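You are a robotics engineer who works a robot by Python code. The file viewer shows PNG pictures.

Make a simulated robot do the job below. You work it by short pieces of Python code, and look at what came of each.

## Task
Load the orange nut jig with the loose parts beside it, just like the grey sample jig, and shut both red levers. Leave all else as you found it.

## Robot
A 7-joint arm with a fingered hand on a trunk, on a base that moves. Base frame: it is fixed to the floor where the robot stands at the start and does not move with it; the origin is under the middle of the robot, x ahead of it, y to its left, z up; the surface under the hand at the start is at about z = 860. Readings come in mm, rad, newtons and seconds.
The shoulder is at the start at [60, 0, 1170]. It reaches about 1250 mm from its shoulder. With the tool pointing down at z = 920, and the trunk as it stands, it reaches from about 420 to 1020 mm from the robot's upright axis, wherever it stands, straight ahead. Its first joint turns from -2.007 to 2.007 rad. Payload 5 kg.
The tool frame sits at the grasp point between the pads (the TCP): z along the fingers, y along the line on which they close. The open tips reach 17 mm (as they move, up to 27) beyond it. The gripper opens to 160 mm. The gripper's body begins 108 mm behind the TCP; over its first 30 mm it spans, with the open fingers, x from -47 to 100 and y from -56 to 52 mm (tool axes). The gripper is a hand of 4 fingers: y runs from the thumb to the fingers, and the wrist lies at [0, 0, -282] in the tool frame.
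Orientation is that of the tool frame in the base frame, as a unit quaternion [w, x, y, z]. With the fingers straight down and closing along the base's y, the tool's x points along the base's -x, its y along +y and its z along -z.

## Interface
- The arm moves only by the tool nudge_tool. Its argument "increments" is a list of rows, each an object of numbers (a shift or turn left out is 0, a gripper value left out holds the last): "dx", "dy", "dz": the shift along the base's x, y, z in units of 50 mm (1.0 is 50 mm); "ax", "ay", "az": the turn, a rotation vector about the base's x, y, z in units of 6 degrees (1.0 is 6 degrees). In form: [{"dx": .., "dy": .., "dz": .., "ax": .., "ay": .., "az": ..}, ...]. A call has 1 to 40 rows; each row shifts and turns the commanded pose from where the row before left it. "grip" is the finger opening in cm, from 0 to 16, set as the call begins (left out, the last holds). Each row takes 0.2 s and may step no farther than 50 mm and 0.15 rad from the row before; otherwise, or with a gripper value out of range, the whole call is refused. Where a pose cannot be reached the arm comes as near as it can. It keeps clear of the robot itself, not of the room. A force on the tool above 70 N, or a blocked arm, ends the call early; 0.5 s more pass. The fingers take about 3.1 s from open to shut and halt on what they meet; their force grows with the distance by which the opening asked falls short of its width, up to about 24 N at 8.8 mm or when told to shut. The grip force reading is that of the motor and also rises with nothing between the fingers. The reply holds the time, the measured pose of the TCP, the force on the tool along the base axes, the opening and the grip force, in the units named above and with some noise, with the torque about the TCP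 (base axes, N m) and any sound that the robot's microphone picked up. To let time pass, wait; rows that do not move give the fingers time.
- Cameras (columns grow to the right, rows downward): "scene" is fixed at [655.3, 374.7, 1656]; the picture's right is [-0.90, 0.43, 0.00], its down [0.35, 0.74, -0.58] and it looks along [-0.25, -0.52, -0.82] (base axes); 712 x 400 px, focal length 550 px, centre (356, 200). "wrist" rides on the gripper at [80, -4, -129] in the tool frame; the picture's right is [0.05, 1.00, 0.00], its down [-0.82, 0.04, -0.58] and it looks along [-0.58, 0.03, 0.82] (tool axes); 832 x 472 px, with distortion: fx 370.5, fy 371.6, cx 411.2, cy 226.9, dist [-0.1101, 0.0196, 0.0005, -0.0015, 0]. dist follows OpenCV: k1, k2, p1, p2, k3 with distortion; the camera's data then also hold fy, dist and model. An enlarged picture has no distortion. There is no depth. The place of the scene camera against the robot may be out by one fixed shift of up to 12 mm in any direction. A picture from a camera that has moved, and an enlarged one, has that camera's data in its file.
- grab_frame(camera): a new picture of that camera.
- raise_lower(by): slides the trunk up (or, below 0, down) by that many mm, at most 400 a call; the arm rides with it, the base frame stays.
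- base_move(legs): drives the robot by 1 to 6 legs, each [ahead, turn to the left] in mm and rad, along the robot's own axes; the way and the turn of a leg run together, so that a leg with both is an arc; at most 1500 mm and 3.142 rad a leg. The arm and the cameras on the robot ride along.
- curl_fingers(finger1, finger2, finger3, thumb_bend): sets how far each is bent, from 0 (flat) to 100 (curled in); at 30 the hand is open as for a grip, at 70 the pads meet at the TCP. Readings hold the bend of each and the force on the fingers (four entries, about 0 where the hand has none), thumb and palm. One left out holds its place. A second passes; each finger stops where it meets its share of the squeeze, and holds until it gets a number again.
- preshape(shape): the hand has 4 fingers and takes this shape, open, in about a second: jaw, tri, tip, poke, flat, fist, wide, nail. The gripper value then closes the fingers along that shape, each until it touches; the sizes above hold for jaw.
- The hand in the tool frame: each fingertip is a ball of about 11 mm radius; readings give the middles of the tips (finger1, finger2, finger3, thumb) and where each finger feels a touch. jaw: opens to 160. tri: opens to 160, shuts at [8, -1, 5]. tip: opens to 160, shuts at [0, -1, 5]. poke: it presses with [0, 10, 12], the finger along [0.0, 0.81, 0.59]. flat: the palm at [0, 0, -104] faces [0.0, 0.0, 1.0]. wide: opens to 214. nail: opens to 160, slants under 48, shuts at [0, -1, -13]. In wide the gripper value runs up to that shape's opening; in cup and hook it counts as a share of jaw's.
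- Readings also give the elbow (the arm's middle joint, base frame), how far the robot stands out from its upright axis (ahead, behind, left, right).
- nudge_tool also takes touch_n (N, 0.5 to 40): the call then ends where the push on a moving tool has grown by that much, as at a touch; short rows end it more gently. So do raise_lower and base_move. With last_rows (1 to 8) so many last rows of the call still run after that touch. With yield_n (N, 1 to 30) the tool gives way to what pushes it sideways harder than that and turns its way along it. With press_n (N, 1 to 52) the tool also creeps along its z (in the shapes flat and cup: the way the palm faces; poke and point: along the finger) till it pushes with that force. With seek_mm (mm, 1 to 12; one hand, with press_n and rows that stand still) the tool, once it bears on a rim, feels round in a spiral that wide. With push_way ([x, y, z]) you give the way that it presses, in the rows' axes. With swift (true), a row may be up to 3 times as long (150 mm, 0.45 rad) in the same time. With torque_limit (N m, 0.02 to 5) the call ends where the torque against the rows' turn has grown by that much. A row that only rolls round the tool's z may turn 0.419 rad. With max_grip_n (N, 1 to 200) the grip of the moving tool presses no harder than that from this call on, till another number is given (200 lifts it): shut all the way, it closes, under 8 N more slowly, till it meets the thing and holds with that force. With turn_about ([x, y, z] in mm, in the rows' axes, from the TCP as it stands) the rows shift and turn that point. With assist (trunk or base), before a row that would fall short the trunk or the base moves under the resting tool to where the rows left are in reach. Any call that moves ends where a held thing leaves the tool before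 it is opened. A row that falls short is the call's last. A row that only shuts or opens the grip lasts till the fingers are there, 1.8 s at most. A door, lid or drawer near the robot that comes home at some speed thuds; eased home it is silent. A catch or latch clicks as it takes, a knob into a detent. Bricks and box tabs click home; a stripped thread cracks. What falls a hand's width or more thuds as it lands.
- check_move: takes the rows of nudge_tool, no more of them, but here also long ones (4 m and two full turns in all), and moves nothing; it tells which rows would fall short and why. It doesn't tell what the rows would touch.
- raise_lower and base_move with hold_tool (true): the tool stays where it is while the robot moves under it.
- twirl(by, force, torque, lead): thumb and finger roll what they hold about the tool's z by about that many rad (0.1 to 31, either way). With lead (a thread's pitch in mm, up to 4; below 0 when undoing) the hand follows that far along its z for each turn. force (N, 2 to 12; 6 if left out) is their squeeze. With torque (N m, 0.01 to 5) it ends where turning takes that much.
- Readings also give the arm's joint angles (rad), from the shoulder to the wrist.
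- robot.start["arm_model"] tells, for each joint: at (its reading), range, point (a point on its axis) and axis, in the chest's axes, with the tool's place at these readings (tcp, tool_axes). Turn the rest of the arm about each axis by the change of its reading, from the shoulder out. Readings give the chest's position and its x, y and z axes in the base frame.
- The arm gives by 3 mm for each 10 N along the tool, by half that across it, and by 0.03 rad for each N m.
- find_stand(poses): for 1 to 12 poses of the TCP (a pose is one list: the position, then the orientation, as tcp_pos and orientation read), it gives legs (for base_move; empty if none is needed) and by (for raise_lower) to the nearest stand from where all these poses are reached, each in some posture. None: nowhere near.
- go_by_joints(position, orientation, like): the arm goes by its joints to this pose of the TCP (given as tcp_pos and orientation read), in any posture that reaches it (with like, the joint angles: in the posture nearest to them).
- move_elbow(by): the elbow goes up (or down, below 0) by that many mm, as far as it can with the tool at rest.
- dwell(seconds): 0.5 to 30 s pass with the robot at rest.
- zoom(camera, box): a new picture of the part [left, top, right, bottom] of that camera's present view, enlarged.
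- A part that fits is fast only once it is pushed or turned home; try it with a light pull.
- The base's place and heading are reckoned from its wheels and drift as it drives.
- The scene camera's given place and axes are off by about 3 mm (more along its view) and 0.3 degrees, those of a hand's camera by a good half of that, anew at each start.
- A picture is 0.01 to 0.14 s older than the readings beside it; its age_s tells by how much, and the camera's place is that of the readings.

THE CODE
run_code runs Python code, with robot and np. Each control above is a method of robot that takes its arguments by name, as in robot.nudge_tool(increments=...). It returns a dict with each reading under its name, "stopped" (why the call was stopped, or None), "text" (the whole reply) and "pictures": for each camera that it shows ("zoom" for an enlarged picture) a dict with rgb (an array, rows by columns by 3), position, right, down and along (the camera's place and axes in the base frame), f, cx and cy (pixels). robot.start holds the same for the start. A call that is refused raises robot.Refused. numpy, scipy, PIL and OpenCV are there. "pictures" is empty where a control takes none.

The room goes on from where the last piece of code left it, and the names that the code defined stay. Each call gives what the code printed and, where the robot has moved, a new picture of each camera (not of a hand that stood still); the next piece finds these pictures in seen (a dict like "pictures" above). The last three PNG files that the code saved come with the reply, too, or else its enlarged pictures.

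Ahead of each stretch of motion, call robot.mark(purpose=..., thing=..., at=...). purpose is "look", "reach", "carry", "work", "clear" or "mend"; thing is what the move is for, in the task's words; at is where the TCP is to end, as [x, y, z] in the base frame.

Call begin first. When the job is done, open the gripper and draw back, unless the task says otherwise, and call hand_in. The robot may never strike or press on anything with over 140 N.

Request:
begin()

```text
The code runs in /workdir/runs/start0.
t: 0.0
tcp_pos: [734.1, -38.2, 1216.3]
orientation: [0.0, 0.0, 1.0, -0.001]
ft_force: [0.4, 0.0, 0.0]
wrist_torque: [0.0, -0.01, 0.02]
width: 160.0
grasp_force: 0.0
shape: jaw
bend: [30.0, 30.0, 30.0, 30.0]
finger forces: [0.1, 0.0, 0.0, 0.0, 0.0, 0.0]
fingertips: [[30.5, 89.6, 7.3], [-0.1, 89.7, 6.6], [-29.6, 89.8, 7.5], [-0.5, -92.5, 4.2]]
joint angles: [0.218, 0.396, 0.222, 1.534, -0.091, 1.222, -1.553]
elbow: [288.3, -43.9, 1613.0]
trunk travel left (down, up): [-525.0, 465.0]
robot x, y, heading: [-2.0, 0.2, 0.006]
stands out: [786.0, 310.0, 350.0, 350.0]
chest position: [0.3, 0.9, 1170.3]
chest axes: [[1.0, 0.0, -0.0001], [0.0, 1.0, 0.0], [0.0001, 0.0, 1.0]]
at 0 s; pictures: scene, wrist
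```

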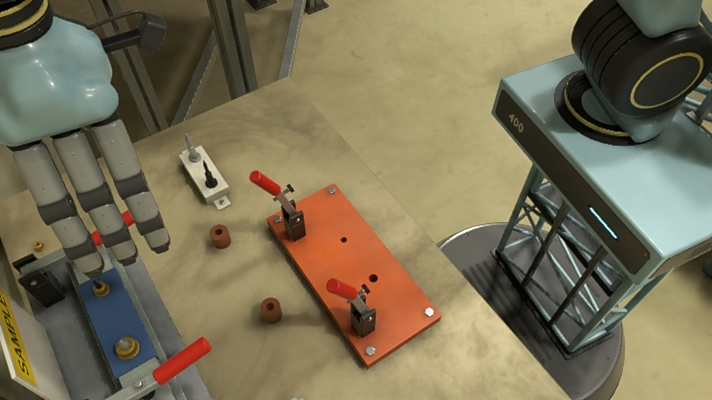

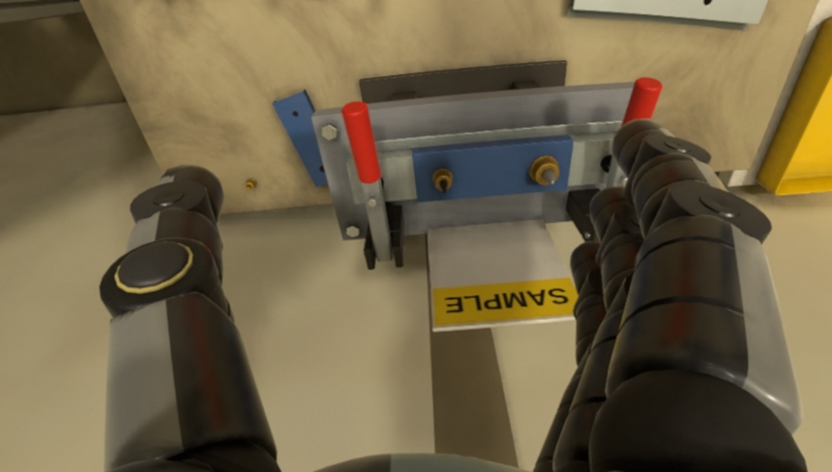

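```python
from PIL import Image
import json
print(robot.start.keys())
for k,v in robot.start['pictures'].items():
    print(k, {a:(b if a!='rgb' else b.shape) for a,b in v.items()})
print(robot.start['arm_model'])
def save(p,name,s=1):
    im=Image.fromarray(np.asarray(p['rgb'] if isinstance(p,dict) else p).astype(np.uint8))
    if s!=1: im=im.resize((int(im.width*s),int(im.height*s)),Image.LANCZOS)
    im.save(name)
Z={}
for n,box in dict(a=[150,110,330,260],b=[230,150,460,380],c=[0,200,240,400]).items():
    r=robot.zoom(camera='scene',box=box)
    Z[n]=r['pictures']['zoom']
    print({a:(b if a!='rgb' else b.shape) for a,b in Z[n].items()})
    save(Z[n],f'z{n}.png')
```

```text
dict_keys(['stopped', 'text', 't', 'tcp_pos', 'orientation', 'ft_force', 'wrist_torque', 'width', 'grasp_force', 'shape', 'bend', 'finger forces', 'fingertips', 'joint angles', 'elbow', 'trunk travel left (down, up)', 'robot x, y, heading', 'stands out', 'chest position', 'chest axes', 'pictures', 'arm_model'])
scene {'position': array([ 655.3,  374.7, 1656. ]), 'right': array([-0.9041,  0.4274,  0.    ]), 'down': array([ 0.3485,  0.7372, -0.5788]), 'along': array([-0.2474, -0.5233, -0.8154]), 'f': 549.5, 'cx': 356.0, 'cy': 200.0, 'age_s': 0.073, 'rgb': (400, 712, 3)}
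wrist {'position': array([ 655.4,  -41.9, 1345.2]), 'right': array([-5.080e-02,  9.987e-01, -8.000e-04]), 'down': array([0.8152, 0.0419, 0.5777]), 'along': array([ 0.577 ,  0.0286, -0.8163]), 'f': 370.5, 'cx': 411.2, 'cy': 226.9, 'fy': 371.6, 'dist': array([-0.1101,  0.0196,  0.0005, -0.0015,  0.    ]), 'model': 'radial', 'age_s': 0.087, 'rgb': (472, 832, 3)}
{'at': [0.21817, 0.39567, 0.22113, 1.53414, -0.09093, 1.22156, -1.55317], 'range': [[-1.95477, 1.95477], [-0.31416, 2.70526], [-2.56563, 2.56563], [0.03491, 2.56563], [-2.86234, 2.86234], [-2.00713, 2.00713], [-3.00197, 3.00197]], 'point': [[59.9, 0.0, -99.9], [59.9, 0.0, 0.1], [116.3, -12.5, 138.3], [287.8, -40.9, 444.5], [441.1, -42.1, 434.5], [735.5, -37.0, 327.3], [735.5, -37.0, 257.3]], 'axis': [[0.0001, 0.0, -1.0], [0.2164, 0.9763, 0.0001], [0.3763, -0.0835, 0.9227], [0.0135, 0.9963, 0.0846], [0.9396, 0.0163, -0.342], [-0.0176, 0.9998, -0.0007], [0.0002, -0.0007, -1.0]], 'slides': [False, False, False, False, False, False, False], 'tcp': [735.6, -37.2, 45.6], 'tool_axes': [[-1.0, 0.0, -0.0002], [0.0, 1.0, -0.0007], [0.0002, -0.0007, -1.0]]}
{'position': array([ 655.3,  374.7, 1656. ]), 'right': array([-0.9041,  0.4274,  0.    ]), 'down': array([ 0.3485,  0.7372, -0.5788]), 'along': array([-0.2474, -0.5233, -0.8154]), 'f': 1465.3, 'cx': 665.3, 'cy': 240.0, 'age_s': 0.073, 'rgb': (400, 712, 3)}
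{'position': array([ 655.3,  374.7, 1656. ]), 'right': array([-0.9041,  0.4274,  0.    ]), 'down': array([ 0.3485,  0.7372, -0.5788]), 'along': array([-0.2474, -0.5233, -0.8154]), 'f': 955.6, 'cx': 375.1, 'cy': 87.0, 'age_s': 0.073, 'rgb': (400, 712, 3)}
{'position': array([ 655.3,  374.7, 1656. ]), 'right': array([-0.9041,  0.4274,  0.    ]), 'down': array([ 0.3485,  0.7372, -0.5788]), 'along': array([-0.2474, -0.5233, -0.8154]), 'f': 1099.0, 'cx': 712.0, 'cy': 0.0, 'age_s': 0.073, 'rgb': (400, 712, 3)}
at 0 s; pictures: za.png, zb.png, zc.png
```

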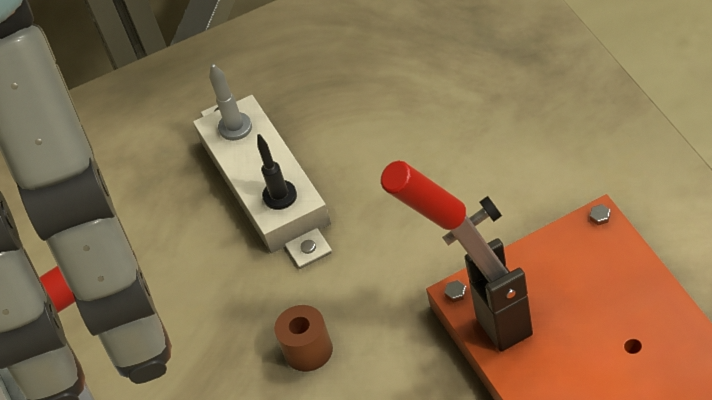

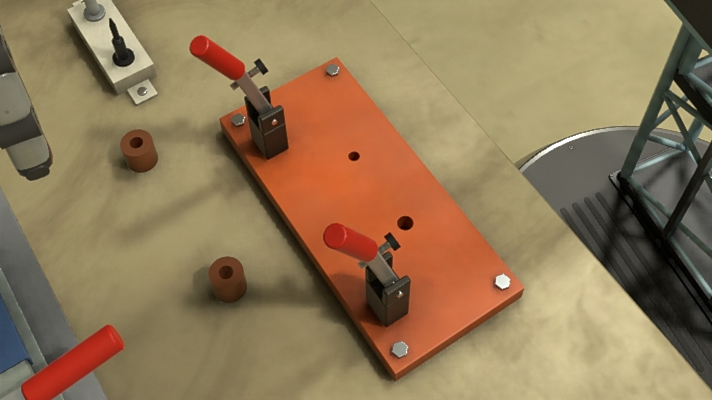

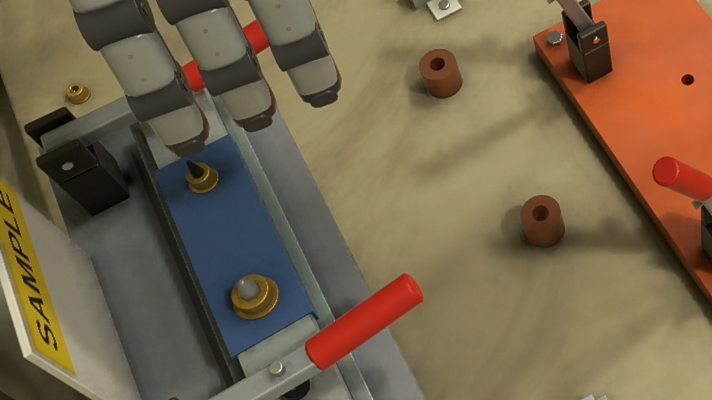

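```python
for n,box in dict(d=[300,60,680,280],e=[220,70,400,230],f=[540,0,832,200]).items():
    r=robot.zoom(camera='wrist',box=box)
    Z[n]=r['pictures']['zoom']
    print({a:(b if a!='rgb' else b.shape) for a,b in Z[n].items()})
    save(Z[n],f'z{n}.png')
```

```text
{'position': array([ 655.4,  -41.9, 1345.2]), 'right': array([-5.080e-02,  9.987e-01, -8.000e-04]), 'down': array([0.8152, 0.0419, 0.5777]), 'along': array([ 0.577 ,  0.0286, -0.8163]), 'f': 736.6, 'cx': 237.7, 'cy': 361.3, 'age_s': 0.087, 'rgb': (474, 832, 3)}
{'position': array([ 655.4,  -41.9, 1345.2]), 'right': array([-5.080e-02,  9.987e-01, -8.000e-04]), 'down': array([0.8152, 0.0419, 0.5777]), 'along': array([ 0.577 ,  0.0286, -0.8163]), 'f': 1047.3, 'cx': 715.3, 'cy': 464.6, 'age_s': 0.087, 'rgb': (474, 832, 3)}
{'position': array([ 655.4,  -41.9, 1345.2]), 'right': array([-5.080e-02,  9.987e-01, -8.000e-04]), 'down': array([0.8152, 0.0419, 0.5777]), 'along': array([ 0.577 ,  0.0286, -0.8163]), 'f': 728.2, 'cx': -167.1, 'cy': 527.1, 'age_s': 0.087, 'rgb': (474, 832, 3)}
at 0 s; pictures: zd.png, ze.png, zf.png
```

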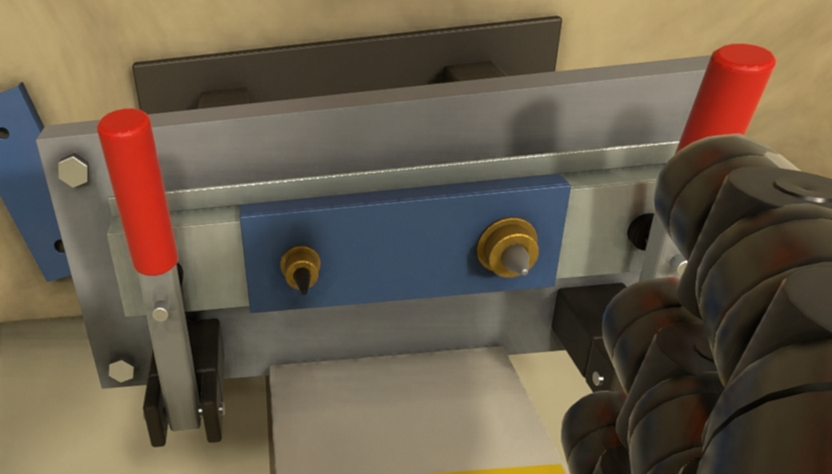

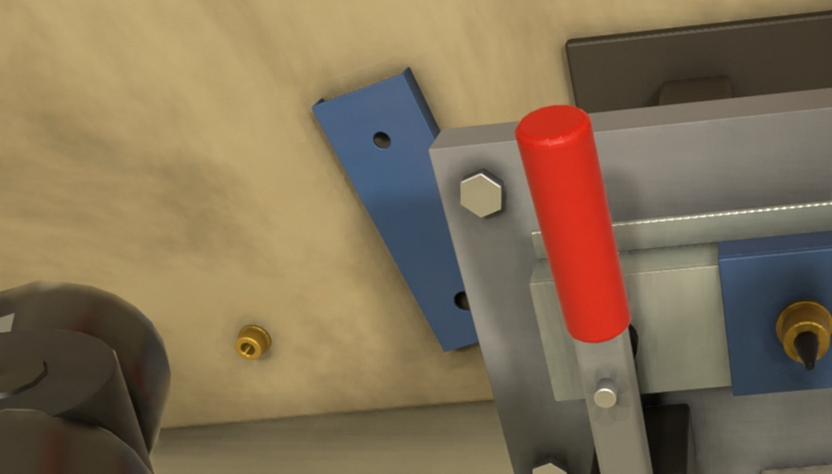

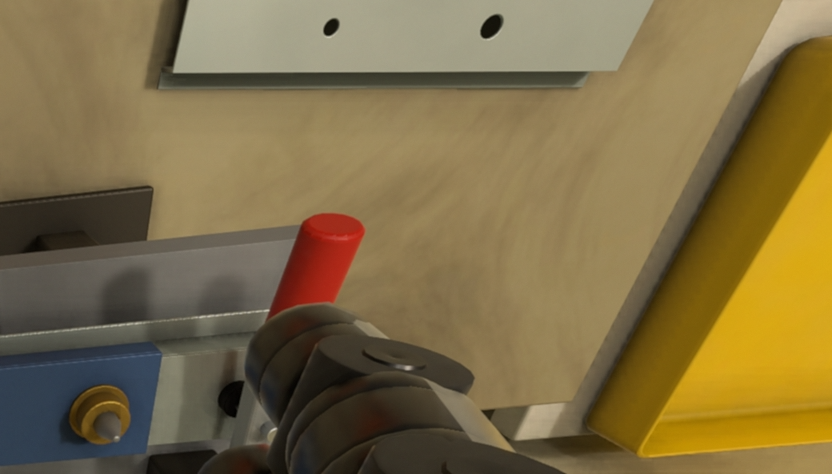

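```python
import cv2
from scipy.spatial.transform import Rotation as Rot
np.set_printoptions(precision=1,suppress=True)
def ray(p,u,v):
    fy=p.get('fy',p['f'])
    if 'dist' in p and p['dist'] is not None:
        K=np.array([[p['f'],0,p['cx']],[0,fy,p['cy']],[0,0,1]])
        x,y=cv2.undistortPointsIter(np.array([[[u,v]]],float),K,np.array(p['dist'],float),None,None,(cv2.TERM_CRITERIA_COUNT|cv2.TERM_CRITERIA_EPS,100,1e-9))[0,0]
    else:
        x=(u-p['cx'])/p['f']; y=(v-p['cy'])/fy
    d=np.array(p['along'])+x*np.array(p['right'])+y*np.array(p['down'])
    return np.array(p['position'],float), d/np.linalg.norm(d)
def onz(p,u,v,z):
    o,d=ray(p,u,v); return o+d*(z-o[2])/d[2]
def tri(*obs):
    A=np.zeros((3,3));b=np.zeros(3);R=[]
    for p,u,v in obs:
        o,d=ray(p,u,v);M=np.eye(3)-np.outer(d,d);A+=M;b+=M@o;R.append((o,M))
    X=np.linalg.solve(A,b)
    return X,[round(float(np.linalg.norm(M@(X-o))),2) for o,M in R]
def proj(p,X):
    X=np.atleast_2d(np.array(X,float))-np.array(p['position'])
    x=X@np.array(p['right']);y=X@np.array(p['down']);z=X@np.array(p['along'])
    x=x/z;y=y/z
    if 'dist' in p and p['dist'] is not None:
        k1,k2,p1,p2,k3=p['dist'];r2=x*x+y*y;s=1+k1*r2+k2*r2*r2+k3*r2**3
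        x,y=x*s+2*p1*x*y+p2*(r2+2*x*x),y*s+p1*(r2+2*y*y)+2*p2*x*y
    return np.squeeze(np.c_[p['cx']+p['f']*x,p['cy']+p.get('fy',p['f'])*y])
print('black tip',tri((Z['c'],190,161),(Z['d'],304,294)))
print('silver tip',tri((Z['c'],243,282),(Z['d'],524,272)))
print('nut',tri((Z['c'],76,89),(Z['e'],249,348)))
print('blue corner',tri((Z['c'],232,357),(Z['d'],556,286)))
print('blue corner',tri((Z['c'],315,315),(Z['d'],570,183)))
print('blue corner',tri((Z['c'],155,171),(Z['d'],251,312)))
print('red end',tri((Z['c'],413,287),(Z['d'],744,57)))
for z in (860,):
  for n,(p,u,v) in dict(sp1=(Z['b'],142,158),sp2=(Z['b'],229,288),h1=(Z['b'],353,156),h2=(Z['b'],405,223),c1=(Z['b'],338,58),c2=(Z['b'],523,291),c3=(Z['b'],394,374),c4=(Z['b'],220,120),pinb=(Z['a'],280,195),pins=(Z['a'],235,127),ch1=(Z['f'],331,27),ch2=(Z['f'],491,26),bl1=(Z['e'],381,140),bl2=(Z['e'],462,300)).items():
    print(n,onz(p,u,v,z))
```

```text
black tip (array([ 799.3,   -9.3, 1096. ]), [1.04, 1.04])
silver tip (array([ 786.6,   74.4, 1094.4]), [1.44, 1.44])
nut (array([ 929.4, -268.3,  874.2]), [1.73, 1.73])
blue corner (array([ 805.5,  101. , 1070.5]), [1.94, 1.94])
blue corner (array([ 761.3,   94.9, 1066.1]), [1.69, 1.69])
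blue corner (array([ 825. ,  -28.4, 1070.4]), [1.81, 1.81])
red end (array([ 704.7,  118.8, 1102.1]), [1.96, 1.96])
sp1 [ 654.4 -156.4  860. ]
sp2 [624.8   6.4 860. ]
h1 [468.3 -71.  860. ]
h2 [454.8  15.6 860. ]
c1 [ 432.9 -186.3  860. ]
c2 [390.  120.6 860. ]
c3 [526.1 138.6 860. ]
c4 [ 570.9 -165.8  860. ]
pinb [ 635.  -282.3  860. ]
pins [ 646.2 -354.1  860. ]
ch1 [648.4 231.1 860. ]
ch2 [643.5 318.6 860. ]
bl1 [ 821.5 -189.7  860. ]
bl2 [ 902.1 -159.4  860. ]
at 0 s; pictures: none, as the robot has not moved
```

```python
def zoom(cam,box,name=None,s=1):
    r=robot.zoom(camera=cam,box=[float(b) for b in box]); p=r['pictures']['zoom']
    if name: Z[name]=p; save(p,f'z{name}.png',s)
    return p
zoom('scene',[150,128,270,212],'pins',1.6)
zoom('scene',[235,160,355,250],'cl1',1.6)
zoom('scene',[290,265,410,345],'cl2',1.6)
```

```text
at 0 s; pictures: zpins.png, zcl1.png, zcl2.png
```

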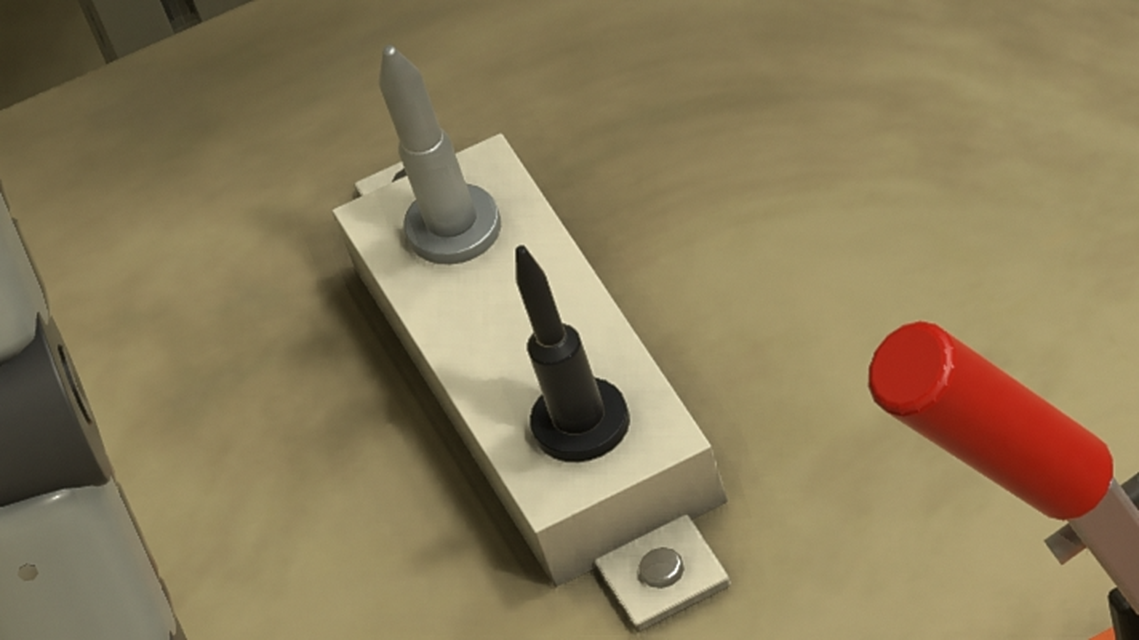

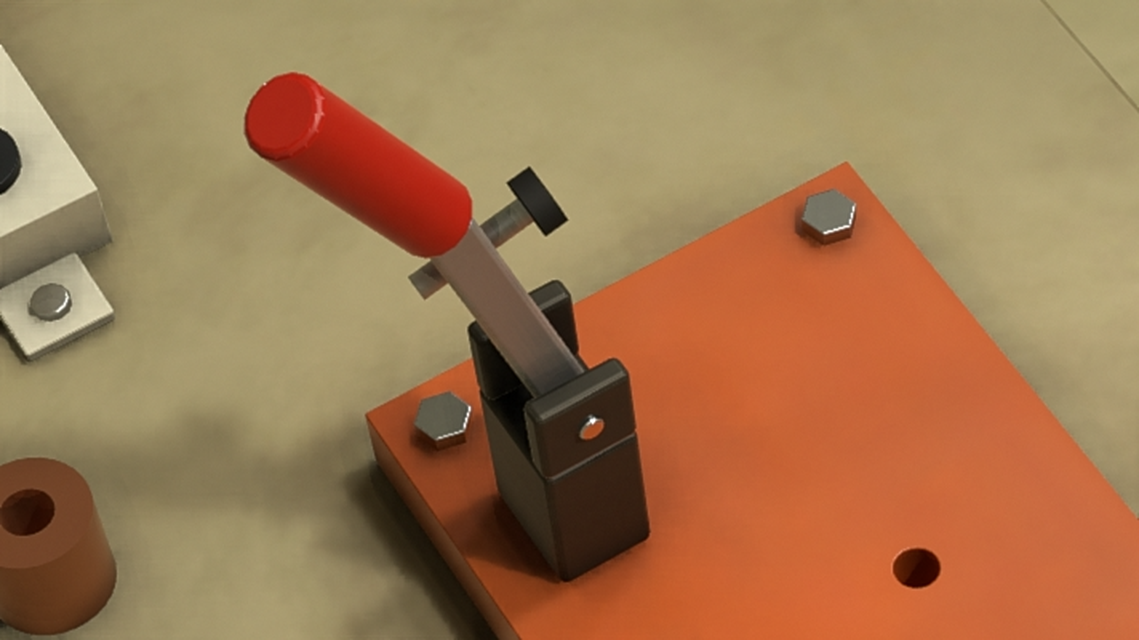

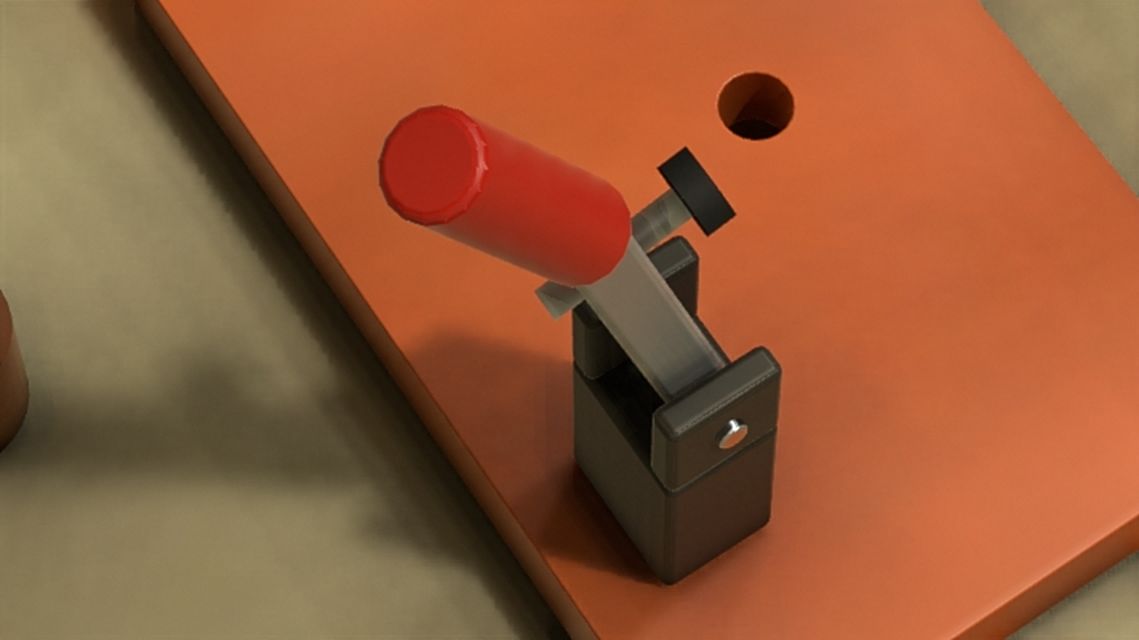

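```python
zoom('scene',[60,300,220,400],'s1',1.6)
zoom('scene',[0,220,150,320],'s2',1.6)
zoom('scene',[180,215,330,330],'sp',1.6)
```

```text
at 0 s; pictures: zs1.png, zs2.png, zsp.png
```

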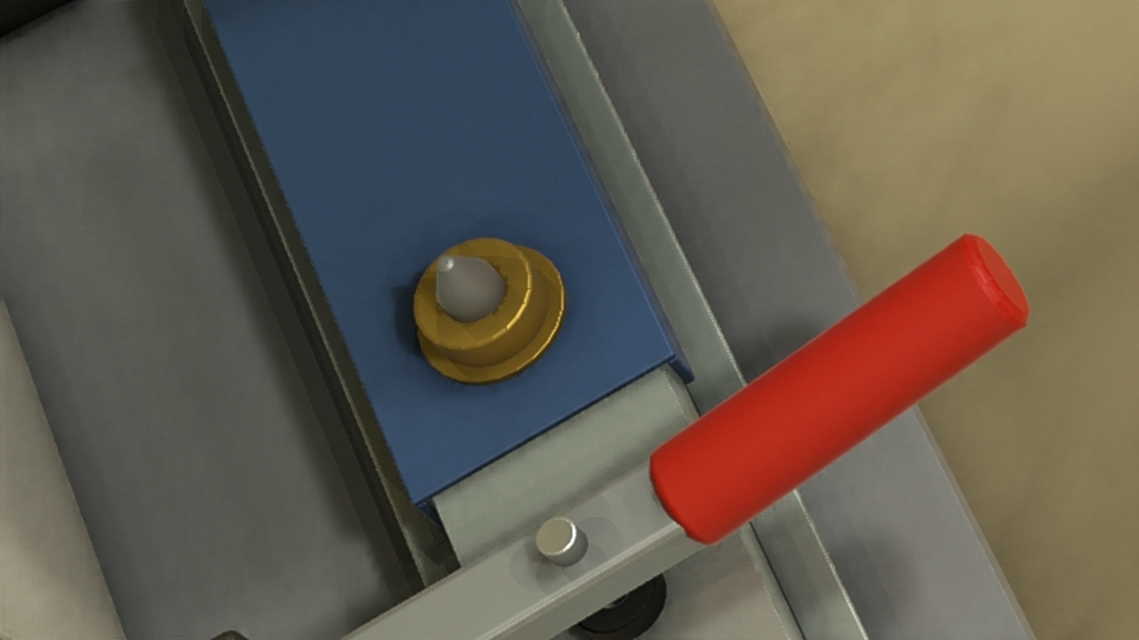

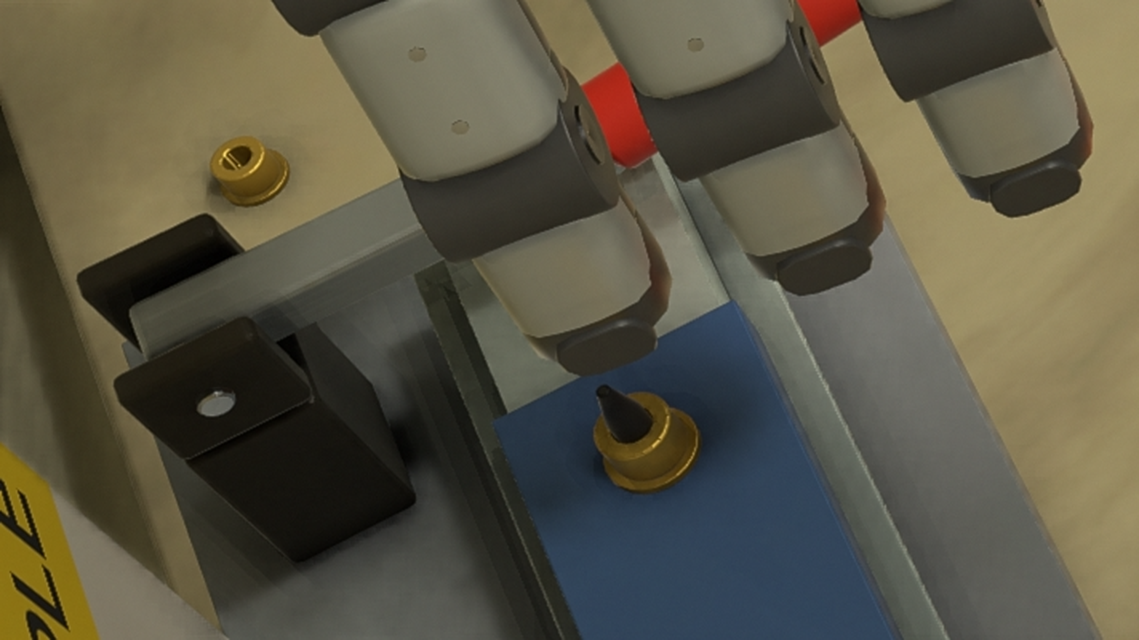

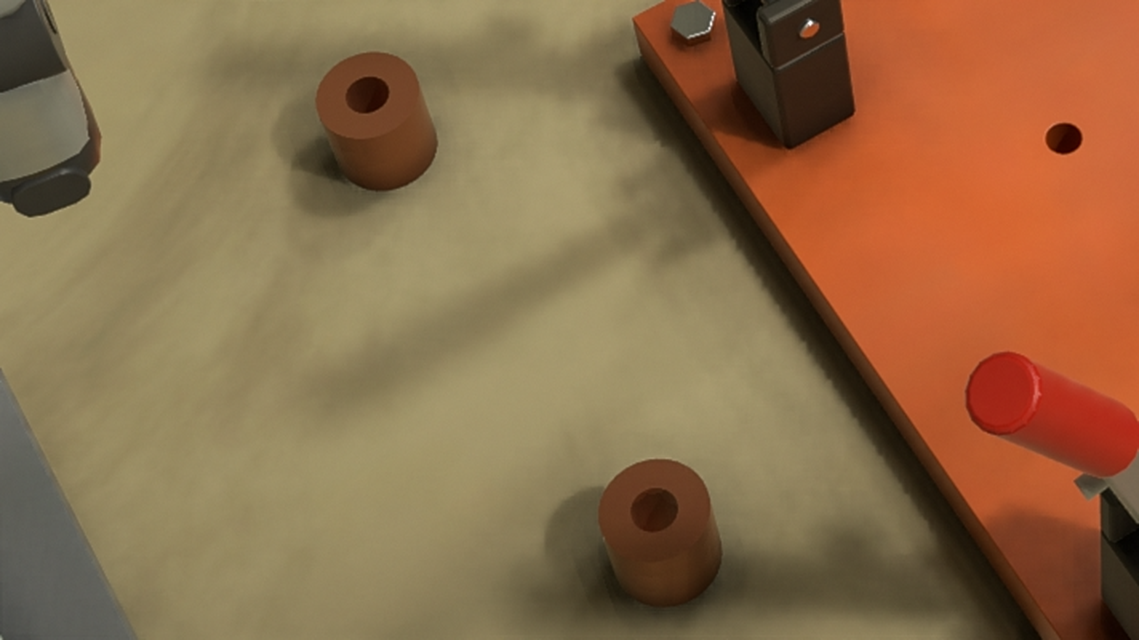

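```python
np.set_printoptions(precision=2,suppress=True)
for i in range(4):
    r=robot.grab_frame(camera='wrist'); p=r['pictures']['wrist']
    print(p['position'],np.array(p['along'])*100,r.get('tcp_pos'),r.get('orientation'))
print(r.keys()); print(r['text'])
def P(n,u,v,s=1.6): return (Z[n],(u+0.5)/s-0.5,(v+0.5)/s-0.5)
def vert(obs,xy):
    o,d=ray(*obs); t=np.dot(np.array(xy[:2])-o[:2],d[:2])/np.dot(d[:2],d[:2]); return o+t*d
print('sample pivot',tri(P('s2',215,403),(Z['d'],221,408)))
print('sample block bottom', [onz(*P('s2',300,561),z) for z in (1020,1030,1040)], 'top',[onz(*P('s2',188,459),z) for z in (1070,1080,1090)])
for z in (860,870,875,880):
    print(z,[onz(*P('cl1',u,v),z) for u,v in ((366,415),(847,162),(916,568),(566,580),(649,537))], onz(*P('cl2',756,106),z))
print(vert(P('cl1',375,460),onz(*P('cl1',366,415),875)))
b=onz(*P('cl1',566,580),875); print(b,vert(P('cl1',550,478),b),vert(P('cl1',535,408),b))
b=onz(*P('pins',557,584),860); print(b,vert(P('pins',537,531),b))
for z in (880,885):
  b=onz(*P('pins',580,415),z+4); print(b,vert(P('pins',553,343),b),vert(P('pins',521,248),b))
  b=onz(*P('pins',453,218),z+4); print(b,vert(P('pins',421,140),b),vert(P('pins',390,49),b))
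b=onz(*P('sp',383,145),860); print(b,vert(P('sp',367,95),b))
b=onz(*P('sp',666,556),860); print(b,vert(P('sp',654,509),b))
```

```text
[ 655.4  -41.9 1345.2] [ 57.7    2.86 -81.63] None None
[ 655.4  -41.9 1345.2] [ 57.7    2.86 -81.63] None None
[ 655.4  -41.9 1345.2] [ 57.7    2.86 -81.63] None None
[ 655.4  -41.9 1345.2] [ 57.7    2.86 -81.63] None None
dict_keys(['stopped', 'text', 'taken', 'pictures'])
taken
sample pivot (array([ 864.32,  -39.84, 1089.3 ]), [1.88, 1.88])
sample block bottom [array([ 880.96,  -49.47, 1020.  ]), array([ 877.41,  -42.8 , 1030.  ]), array([ 873.87,  -36.13, 1040.  ])] top [array([ 879.05,  -45.8 , 1070.  ]), array([ 875.24,  -38.62, 1080.  ]), array([ 871.42,  -31.45, 1090.  ])]
860 [array([ 571.14, -167.43,  860.  ]), array([ 433.53, -188.04,  860.  ]), array([467.89, -70.45, 860.  ]), array([ 544.3, -102.9,  860. ]), array([ 521.96, -105.56,  860.  ])] [454.75  15.66 860.  ]
870 [array([ 572.2 , -160.62,  870.  ]), array([ 436.32, -180.97,  870.  ]), array([470.24, -64.85, 870.  ]), array([545.69, -96.9 , 870.  ]), array([523.64, -99.53, 870.  ])] [457.27  20.17 870.  ]
875 [array([ 572.73, -157.21,  875.  ]), array([ 437.71, -177.44,  875.  ]), array([471.42, -62.06, 875.  ]), array([546.39, -93.9 , 875.  ]), array([524.47, -96.51, 875.  ])] [458.52  22.43 875.  ]
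880 [array([ 573.26, -153.81,  880.  ]), array([ 439.11, -173.9 ,  880.  ]), array([472.6 , -59.26, 880.  ]), array([547.09, -90.9 , 880.  ]), array([525.31, -93.5 , 880.  ])] [459.78  24.69 880.  ]
[ 573.16 -157.28  855.32]
[546.39 -93.9  875.  ] [545.96 -93.8  918.92] [546.52 -93.93 947.38]
[ 653.86 -238.62  860.  ] [ 653.79 -238.62  881.06]
[ 635.42 -264.12  884.  ] [ 635.72 -264.13  911.07] [ 635.37 -264.12  944.59]
[ 645.78 -334.53  884.  ] [ 646.41 -334.53  912.68] [ 645.8  -334.53  943.88]
[ 635.55 -259.98  889.  ] [ 635.85 -259.99  915.89] [ 635.5  -259.98  949.2 ]
[ 645.84 -329.93  889.  ] [ 646.47 -329.94  917.5 ] [ 645.86 -329.93  948.5 ]
[ 655.34 -156.49  860.  ] [ 654.46 -156.49  887.93]
[624.03   5.48 860.  ] [623.45   5.53 890.59]
at 0 s; pictures: none, as the robot has not moved
```

```python
def ray_line(obs,p,a,b):
    o,d=ray(*obs); o2,d1=ray(*a); _,d2=ray(*b); n=np.cross(d1,d2); return o+d*np.dot(o2-o,n)/np.dot(d,n)
for uv in ((107,197),(400,168),(680,142)):
    print('flange edge',ray_line((Z['d'],*uv),None,P('s1',562,0),P('s1',862,640)))
for uv in ((39,139),(400,103),(700,70)):
    print('base edge',ray_line((Z['d'],*uv),None,P('s1',700,0),P('s1',1018,640)))
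for uv in ((242,216),(570,184)):
    print('blue edge',ray_line((Z['d'],*uv),None,P('s1',512,0),P('s1',675,357)))
W0=robot.start['pictures']['wrist']; S0=robot.start['pictures']['scene']
for z in (1033,1100,1150,1200):
    print(z,onz(W0,428,232,z),onz(W0,433,331,z),onz(S0,18,400,z))
print([onz(W0,u,v,862) for u,v in ((360,79),(566,61))])
print([onz(W0,u,v,860) for u,v in ((85,5),(160,165),(222,213),(760,183),(815,20))])
print([onz(S0,u,v,860) for u,v in ((290,76),(570,398),(0,198))])
```

```text
flange edge [ 784.32  -92.28 1043.78]
flange edge [ 766.88   33.39 1038.51]
flange edge [ 750.35  150.57 1036.15]
base edge [ 768.99 -125.42 1018.81]
base edge [ 746.08   33.88 1015.12]
base edge [ 727.56  165.08 1006.54]
blue edge [ 781.67  -33.96 1062.76]
blue edge [ 763.56   99.86 1056.36]
1033 [ 881.67  -13.14 1033.  ] [1039.93    5.84 1033.  ] [ 919.76   60.26 1033.  ]
1100 [ 833.11  -19.31 1100.  ] [ 957.41   -4.41 1100.  ] [ 891.32   94.07 1100.  ]
1150 [ 796.87  -23.92 1150.  ] [ 895.82  -12.05 1150.  ] [ 870.09  119.31 1150.  ]
1200 [ 760.63  -28.52 1200.  ] [ 834.24  -19.7  1200.  ] [ 848.87  144.55 1200.  ]
[array([ 771.79, -101.18,  862.  ]), array([732.82, 156.44, 862.  ])]
[array([ 686.07, -440.85,  860.  ]), array([ 903.89, -407.94,  860.  ]), array([ 986.62, -329.58,  860.  ]), array([881.24, 540.22, 860.  ]), array([646.33, 478.79, 860.  ])]
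[array([ 402.53, -486.63,  860.  ]), array([286.88, 303.79, 860.  ]), array([ 985.2 , -411.11,  860.  ])]
at 0 s; pictures: none, as the robot has not moved
```

```python
from scipy.spatial.transform import Slerp
def q2R(q): return Rot.from_quat([q[1],q[2],q[3],q[0]])
R0=Rot.from_matrix(np.array([[-1,0,0],[0,1,0],[0,0,-1]]).T)
def Ry(yaw,pitch=0,roll=0):
    # yaw about base z (deg); pitch>0 tips the fingers away from the camera; roll about tool x
    return Rot.from_euler('z',yaw,degrees=True)*R0*Rot.from_euler('y',-pitch,degrees=True)*Rot.from_euler('x',roll,degrees=True)
print(Ry(0,18).as_matrix())
class St: pass
st=St(); st.P=np.array([735.4,-37.9,1216.2]); st.R=Ry(0); st.last=robot.start
LOG=[]
def rows_for(wps,P0=None,Rr=None,v=32.,w=0.13,ease=True,blend=True):
    P0=st.P if P0 is None else P0; Rr=st.R if Rr is None else Rr
    Ps=[np.array(P0,float)];Rs=[Rr]
    for p,r in wps:
        Ps.append(np.array(p,float) if p is not None else Ps[-1]);Rs.append(r if r is not None else Rs[-1])
    L=[max(np.linalg.norm(Ps[i+1]-Ps[i])/v,(Rs[i+1]*Rs[i].inv()).magnitude()/w,1e-4) for i in range(len(Ps)-1)]
    T=np.r_[0,np.cumsum(L)]
    sl=Slerp(T,Rot.concatenate(Rs)); Ps=np.array(Ps)
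    n=int(np.ceil(T[-1]-1e-6))
    if ease and n>=2:
        n+=2; wt=np.ones(n); wt[0]=wt[-1]=0.35; wt[1]=wt[-2]=0.75
    else: wt=np.ones(max(n,1))
    s=np.r_[0,np.cumsum(wt)]/wt.sum()*T[-1]; s=np.minimum(s,T[-1])
    X=np.array([[np.interp(t,T,Ps[:,k]) for k in range(3)] for t in s])
    if blend and len(wps)>1 and len(X)>3:
        Y=X.copy(); Y[1:-1]=0.2*X[:-2]+0.6*X[1:-1]+0.2*X[2:]; X=Y
    RR=sl(s); rows=[]
    for i in range(len(s)-1):
        d=(X[i+1]-X[i])/50; a=np.degrees((RR[i+1]*RR[i].inv()).as_rotvec())/6
        rows.append(dict(dx=float(d[0]),dy=float(d[1]),dz=float(d[2]),ax=float(a[0]),ay=float(a[1]),az=float(a[2])))
    return rows,Ps[-1],Rs[-1]
def show(r,full=False):
    if full: print(r['text']); return
    R=q2R(r['orientation']); e=np.degrees((R*st.R.inv()).as_rotvec())
    print('t',r['t'],'stop',r['stopped'],'tcp',r['tcp_pos'],'cmd',st.P,'rerr',e,'F',r['ft_force'],'T',r['wrist_torque'],'w',r['width'],'gf',r['grasp_force'],'ff',r['finger forces'])
def nudge(rows,P1=None,R1=None,**kw):
    r=robot.nudge_tool(increments=rows,**kw); st.last=r; LOG.append(r)
    if r['stopped'] or 'press_n' in kw or 'yield_n' in kw or P1 is None:
        st.P=np.array(r['tcp_pos'],float)
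        if R1 is not None and not r['stopped']: st.R=R1
    else: st.P=P1; st.R=R1
    show(r); return r
def go(*wps,v=32.,w=0.13,ease=True,still=0,blend=True,**kw):
    rows,P1,R1=rows_for(wps,v=v,w=w,ease=ease,blend=blend)
    rows+= [dict(dx=0.)]*still
    return nudge(rows,P1,R1,**kw)
def chk(*wps,**k):
    rows,P1,R1=rows_for(wps,**k); print(len(rows),robot.check_move(increments=rows)['text'])
chk(([660,-70,1165],Ry(0,9)),([615,-100,1120],Ry(0,18)))
robot.mark(purpose='look',thing='grey sample jig',at=[615,-100,1120])
r=go(([660,-70,1165],Ry(0,9)),([615,-100,1120],Ry(0,18)))
print(r['text']); print({a:b for a,b in r['pictures']['wrist'].items() if a!='rgb'})
```

```text
[[-0.95  0.    0.31]
 [ 0.    1.    0.  ]
 [-0.31  0.   -0.95]]
8 every row is in reach
fingertips at the last pose, as now bent (base frame): [[589.0, -9.0, 1103.0], [618.0, -9.0, 1112.0], [646.0, -9.0, 1122.0], [617.0, -191.0, 1115.0]]
t 2.1 stop None tcp [615.1, -99.4, 1119.1] cmd [ 615. -100. 1120.] rerr [ 0.   -0.17  0.  ] F [-0.1, 0.1, 0.3] T [-0.03, 0.0, -0.02] w 160.0 gf 0.1 ff [0.0, 0.0, 0.0, 0.0, 0.0, 0.0]
t: 2.1
tcp_pos: [615.1, -99.4, 1119.1]
orientation: [0.158, 0.0, 0.988, 0.0]
ft_force: [-0.1, 0.1, 0.3]
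wrist_torque: [-0.03, 0.0, -0.02]
width: 160.0
grasp_force: 0.1
shape: jaw
bend: [30.0, 30.0, 30.0, 30.0]
finger forces: [0.0, 0.0, 0.0, 0.0, 0.0, 0.0]
fingertips: [[30.1, 89.9, 6.1], [0.0, 90.0, 5.6], [-29.8, 89.9, 5.8], [-0.5, -92.5, 4.2]]
joint angles: [0.403, 0.124, 0.208, 2.173, 0.072, 0.538, -1.826]
elbow: [159.9, -32.0, 1661.6]
joints allow a turn about the tool's z of: [5.061, -1.222]
trunk travel left (down, up): [-525.0, 465.0]
robot x, y, heading: [-2.0, 0.2, 0.006]
stands out: [659.0, 310.0, 350.0, 350.0]
chest position: [0.2, 1.0, 1170.3]
chest axes: [[1.0, 0.0, 0.0], [0.0, 1.0, -0.0001], [0.0, 0.0001, 1.0]]
Traceback (most recent call last):
  File "code8", line 53, in <module>
    print(r['text']); print({a:b for a,b in r['pictures']['wrist'].items() if a!='rgb'})
                                            ~~~~~~~~~~~~~^^^^^^^^^
KeyError: 'wrist'
at 2 s; pictures: scene, wrist
```

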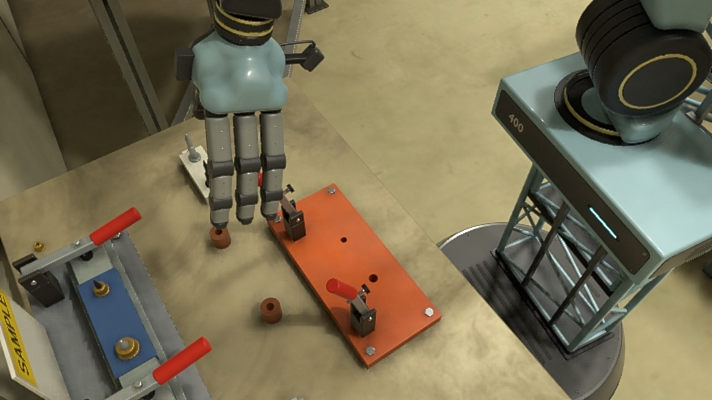

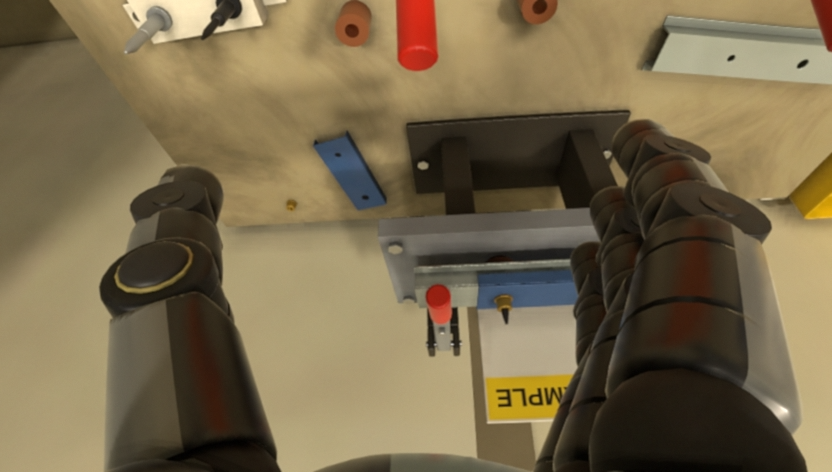

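```python
W1=seen['wrist']; S1=seen['scene']
print({a:b for a,b in W1.items() if a!='rgb'})
def saveR(p,name,s=1): save(p['rgb'][::-1,::-1],name,s)
zoom('wrist',[400,230,600,340],'w1a',1.4)
zoom('wrist',[270,115,430,225],'w1b',1.4)
zoom('wrist',[620,0,832,220],'w1c',1.4)
zoom('wrist',[110,0,290,70],'w1d'); zoom('wrist',[320,0,570,90],'w1e')
import os
os.remove('zw1d.png'); os.remove('zw1e.png')
```

```text
{'position': array([ 498. , -103.1, 1217.4]), 'right': array([-0.05,  1.  , -0.02]), 'down': array([0.6 , 0.04, 0.8 ]), 'along': array([ 0.8 ,  0.03, -0.6 ]), 'f': 370.5, 'cx': 411.2, 'cy': 226.9, 'fy': 371.6, 'dist': array([-0.11,  0.02,  0.  , -0.  ,  0.  ]), 'model': 'radial', 'age_s': 0.09}
at 2 s; pictures: zw1a.png, zw1b.png, zw1c.png
```

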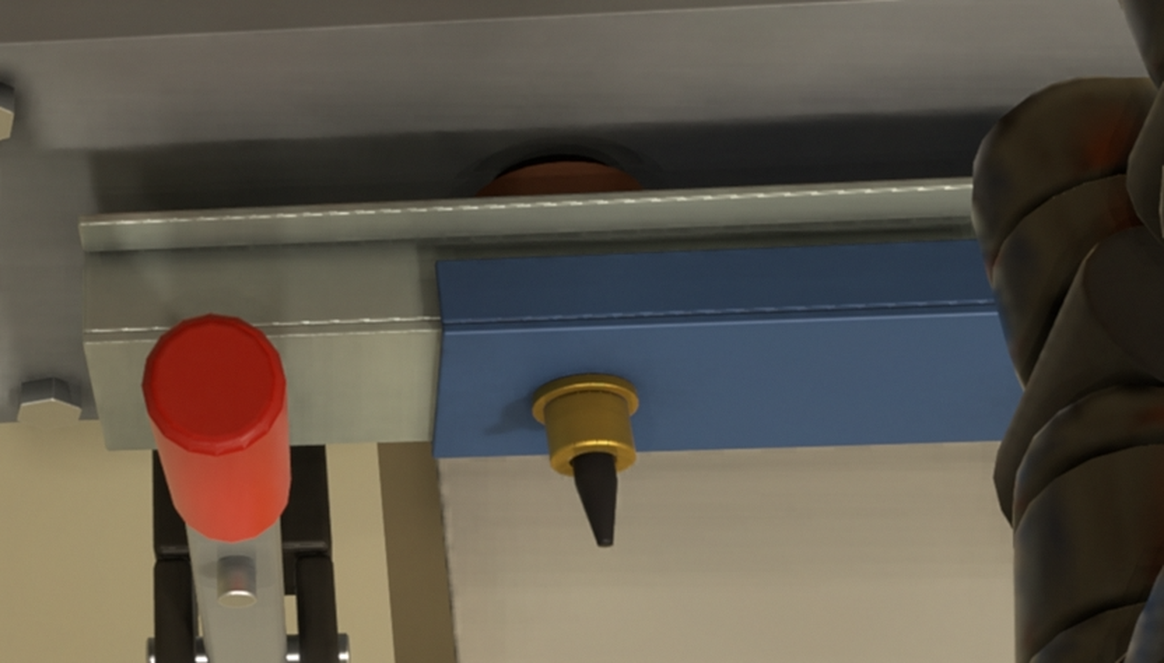

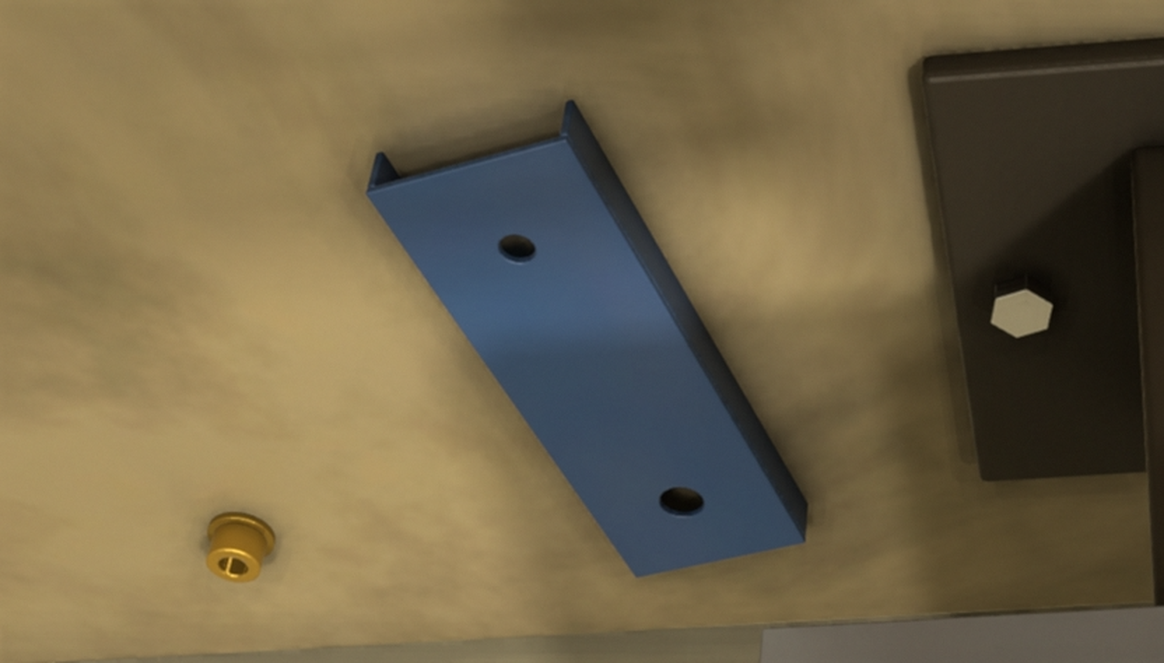

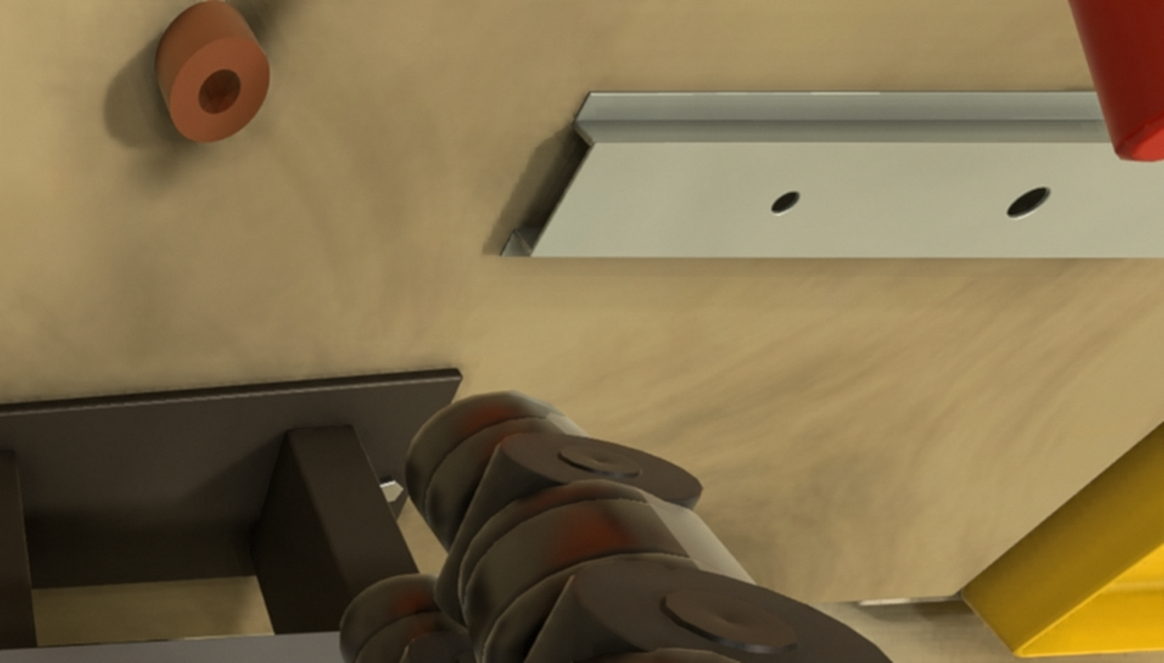

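```python
save(Z['w1d'],'a.png',1.4); save(Z['w1e'],'b.png',1.4)
zoom('scene',[0,190,230,400],'s3',1.6)
```

```text
at 2 s; pictures: a.png, b.png, zs3.png
```

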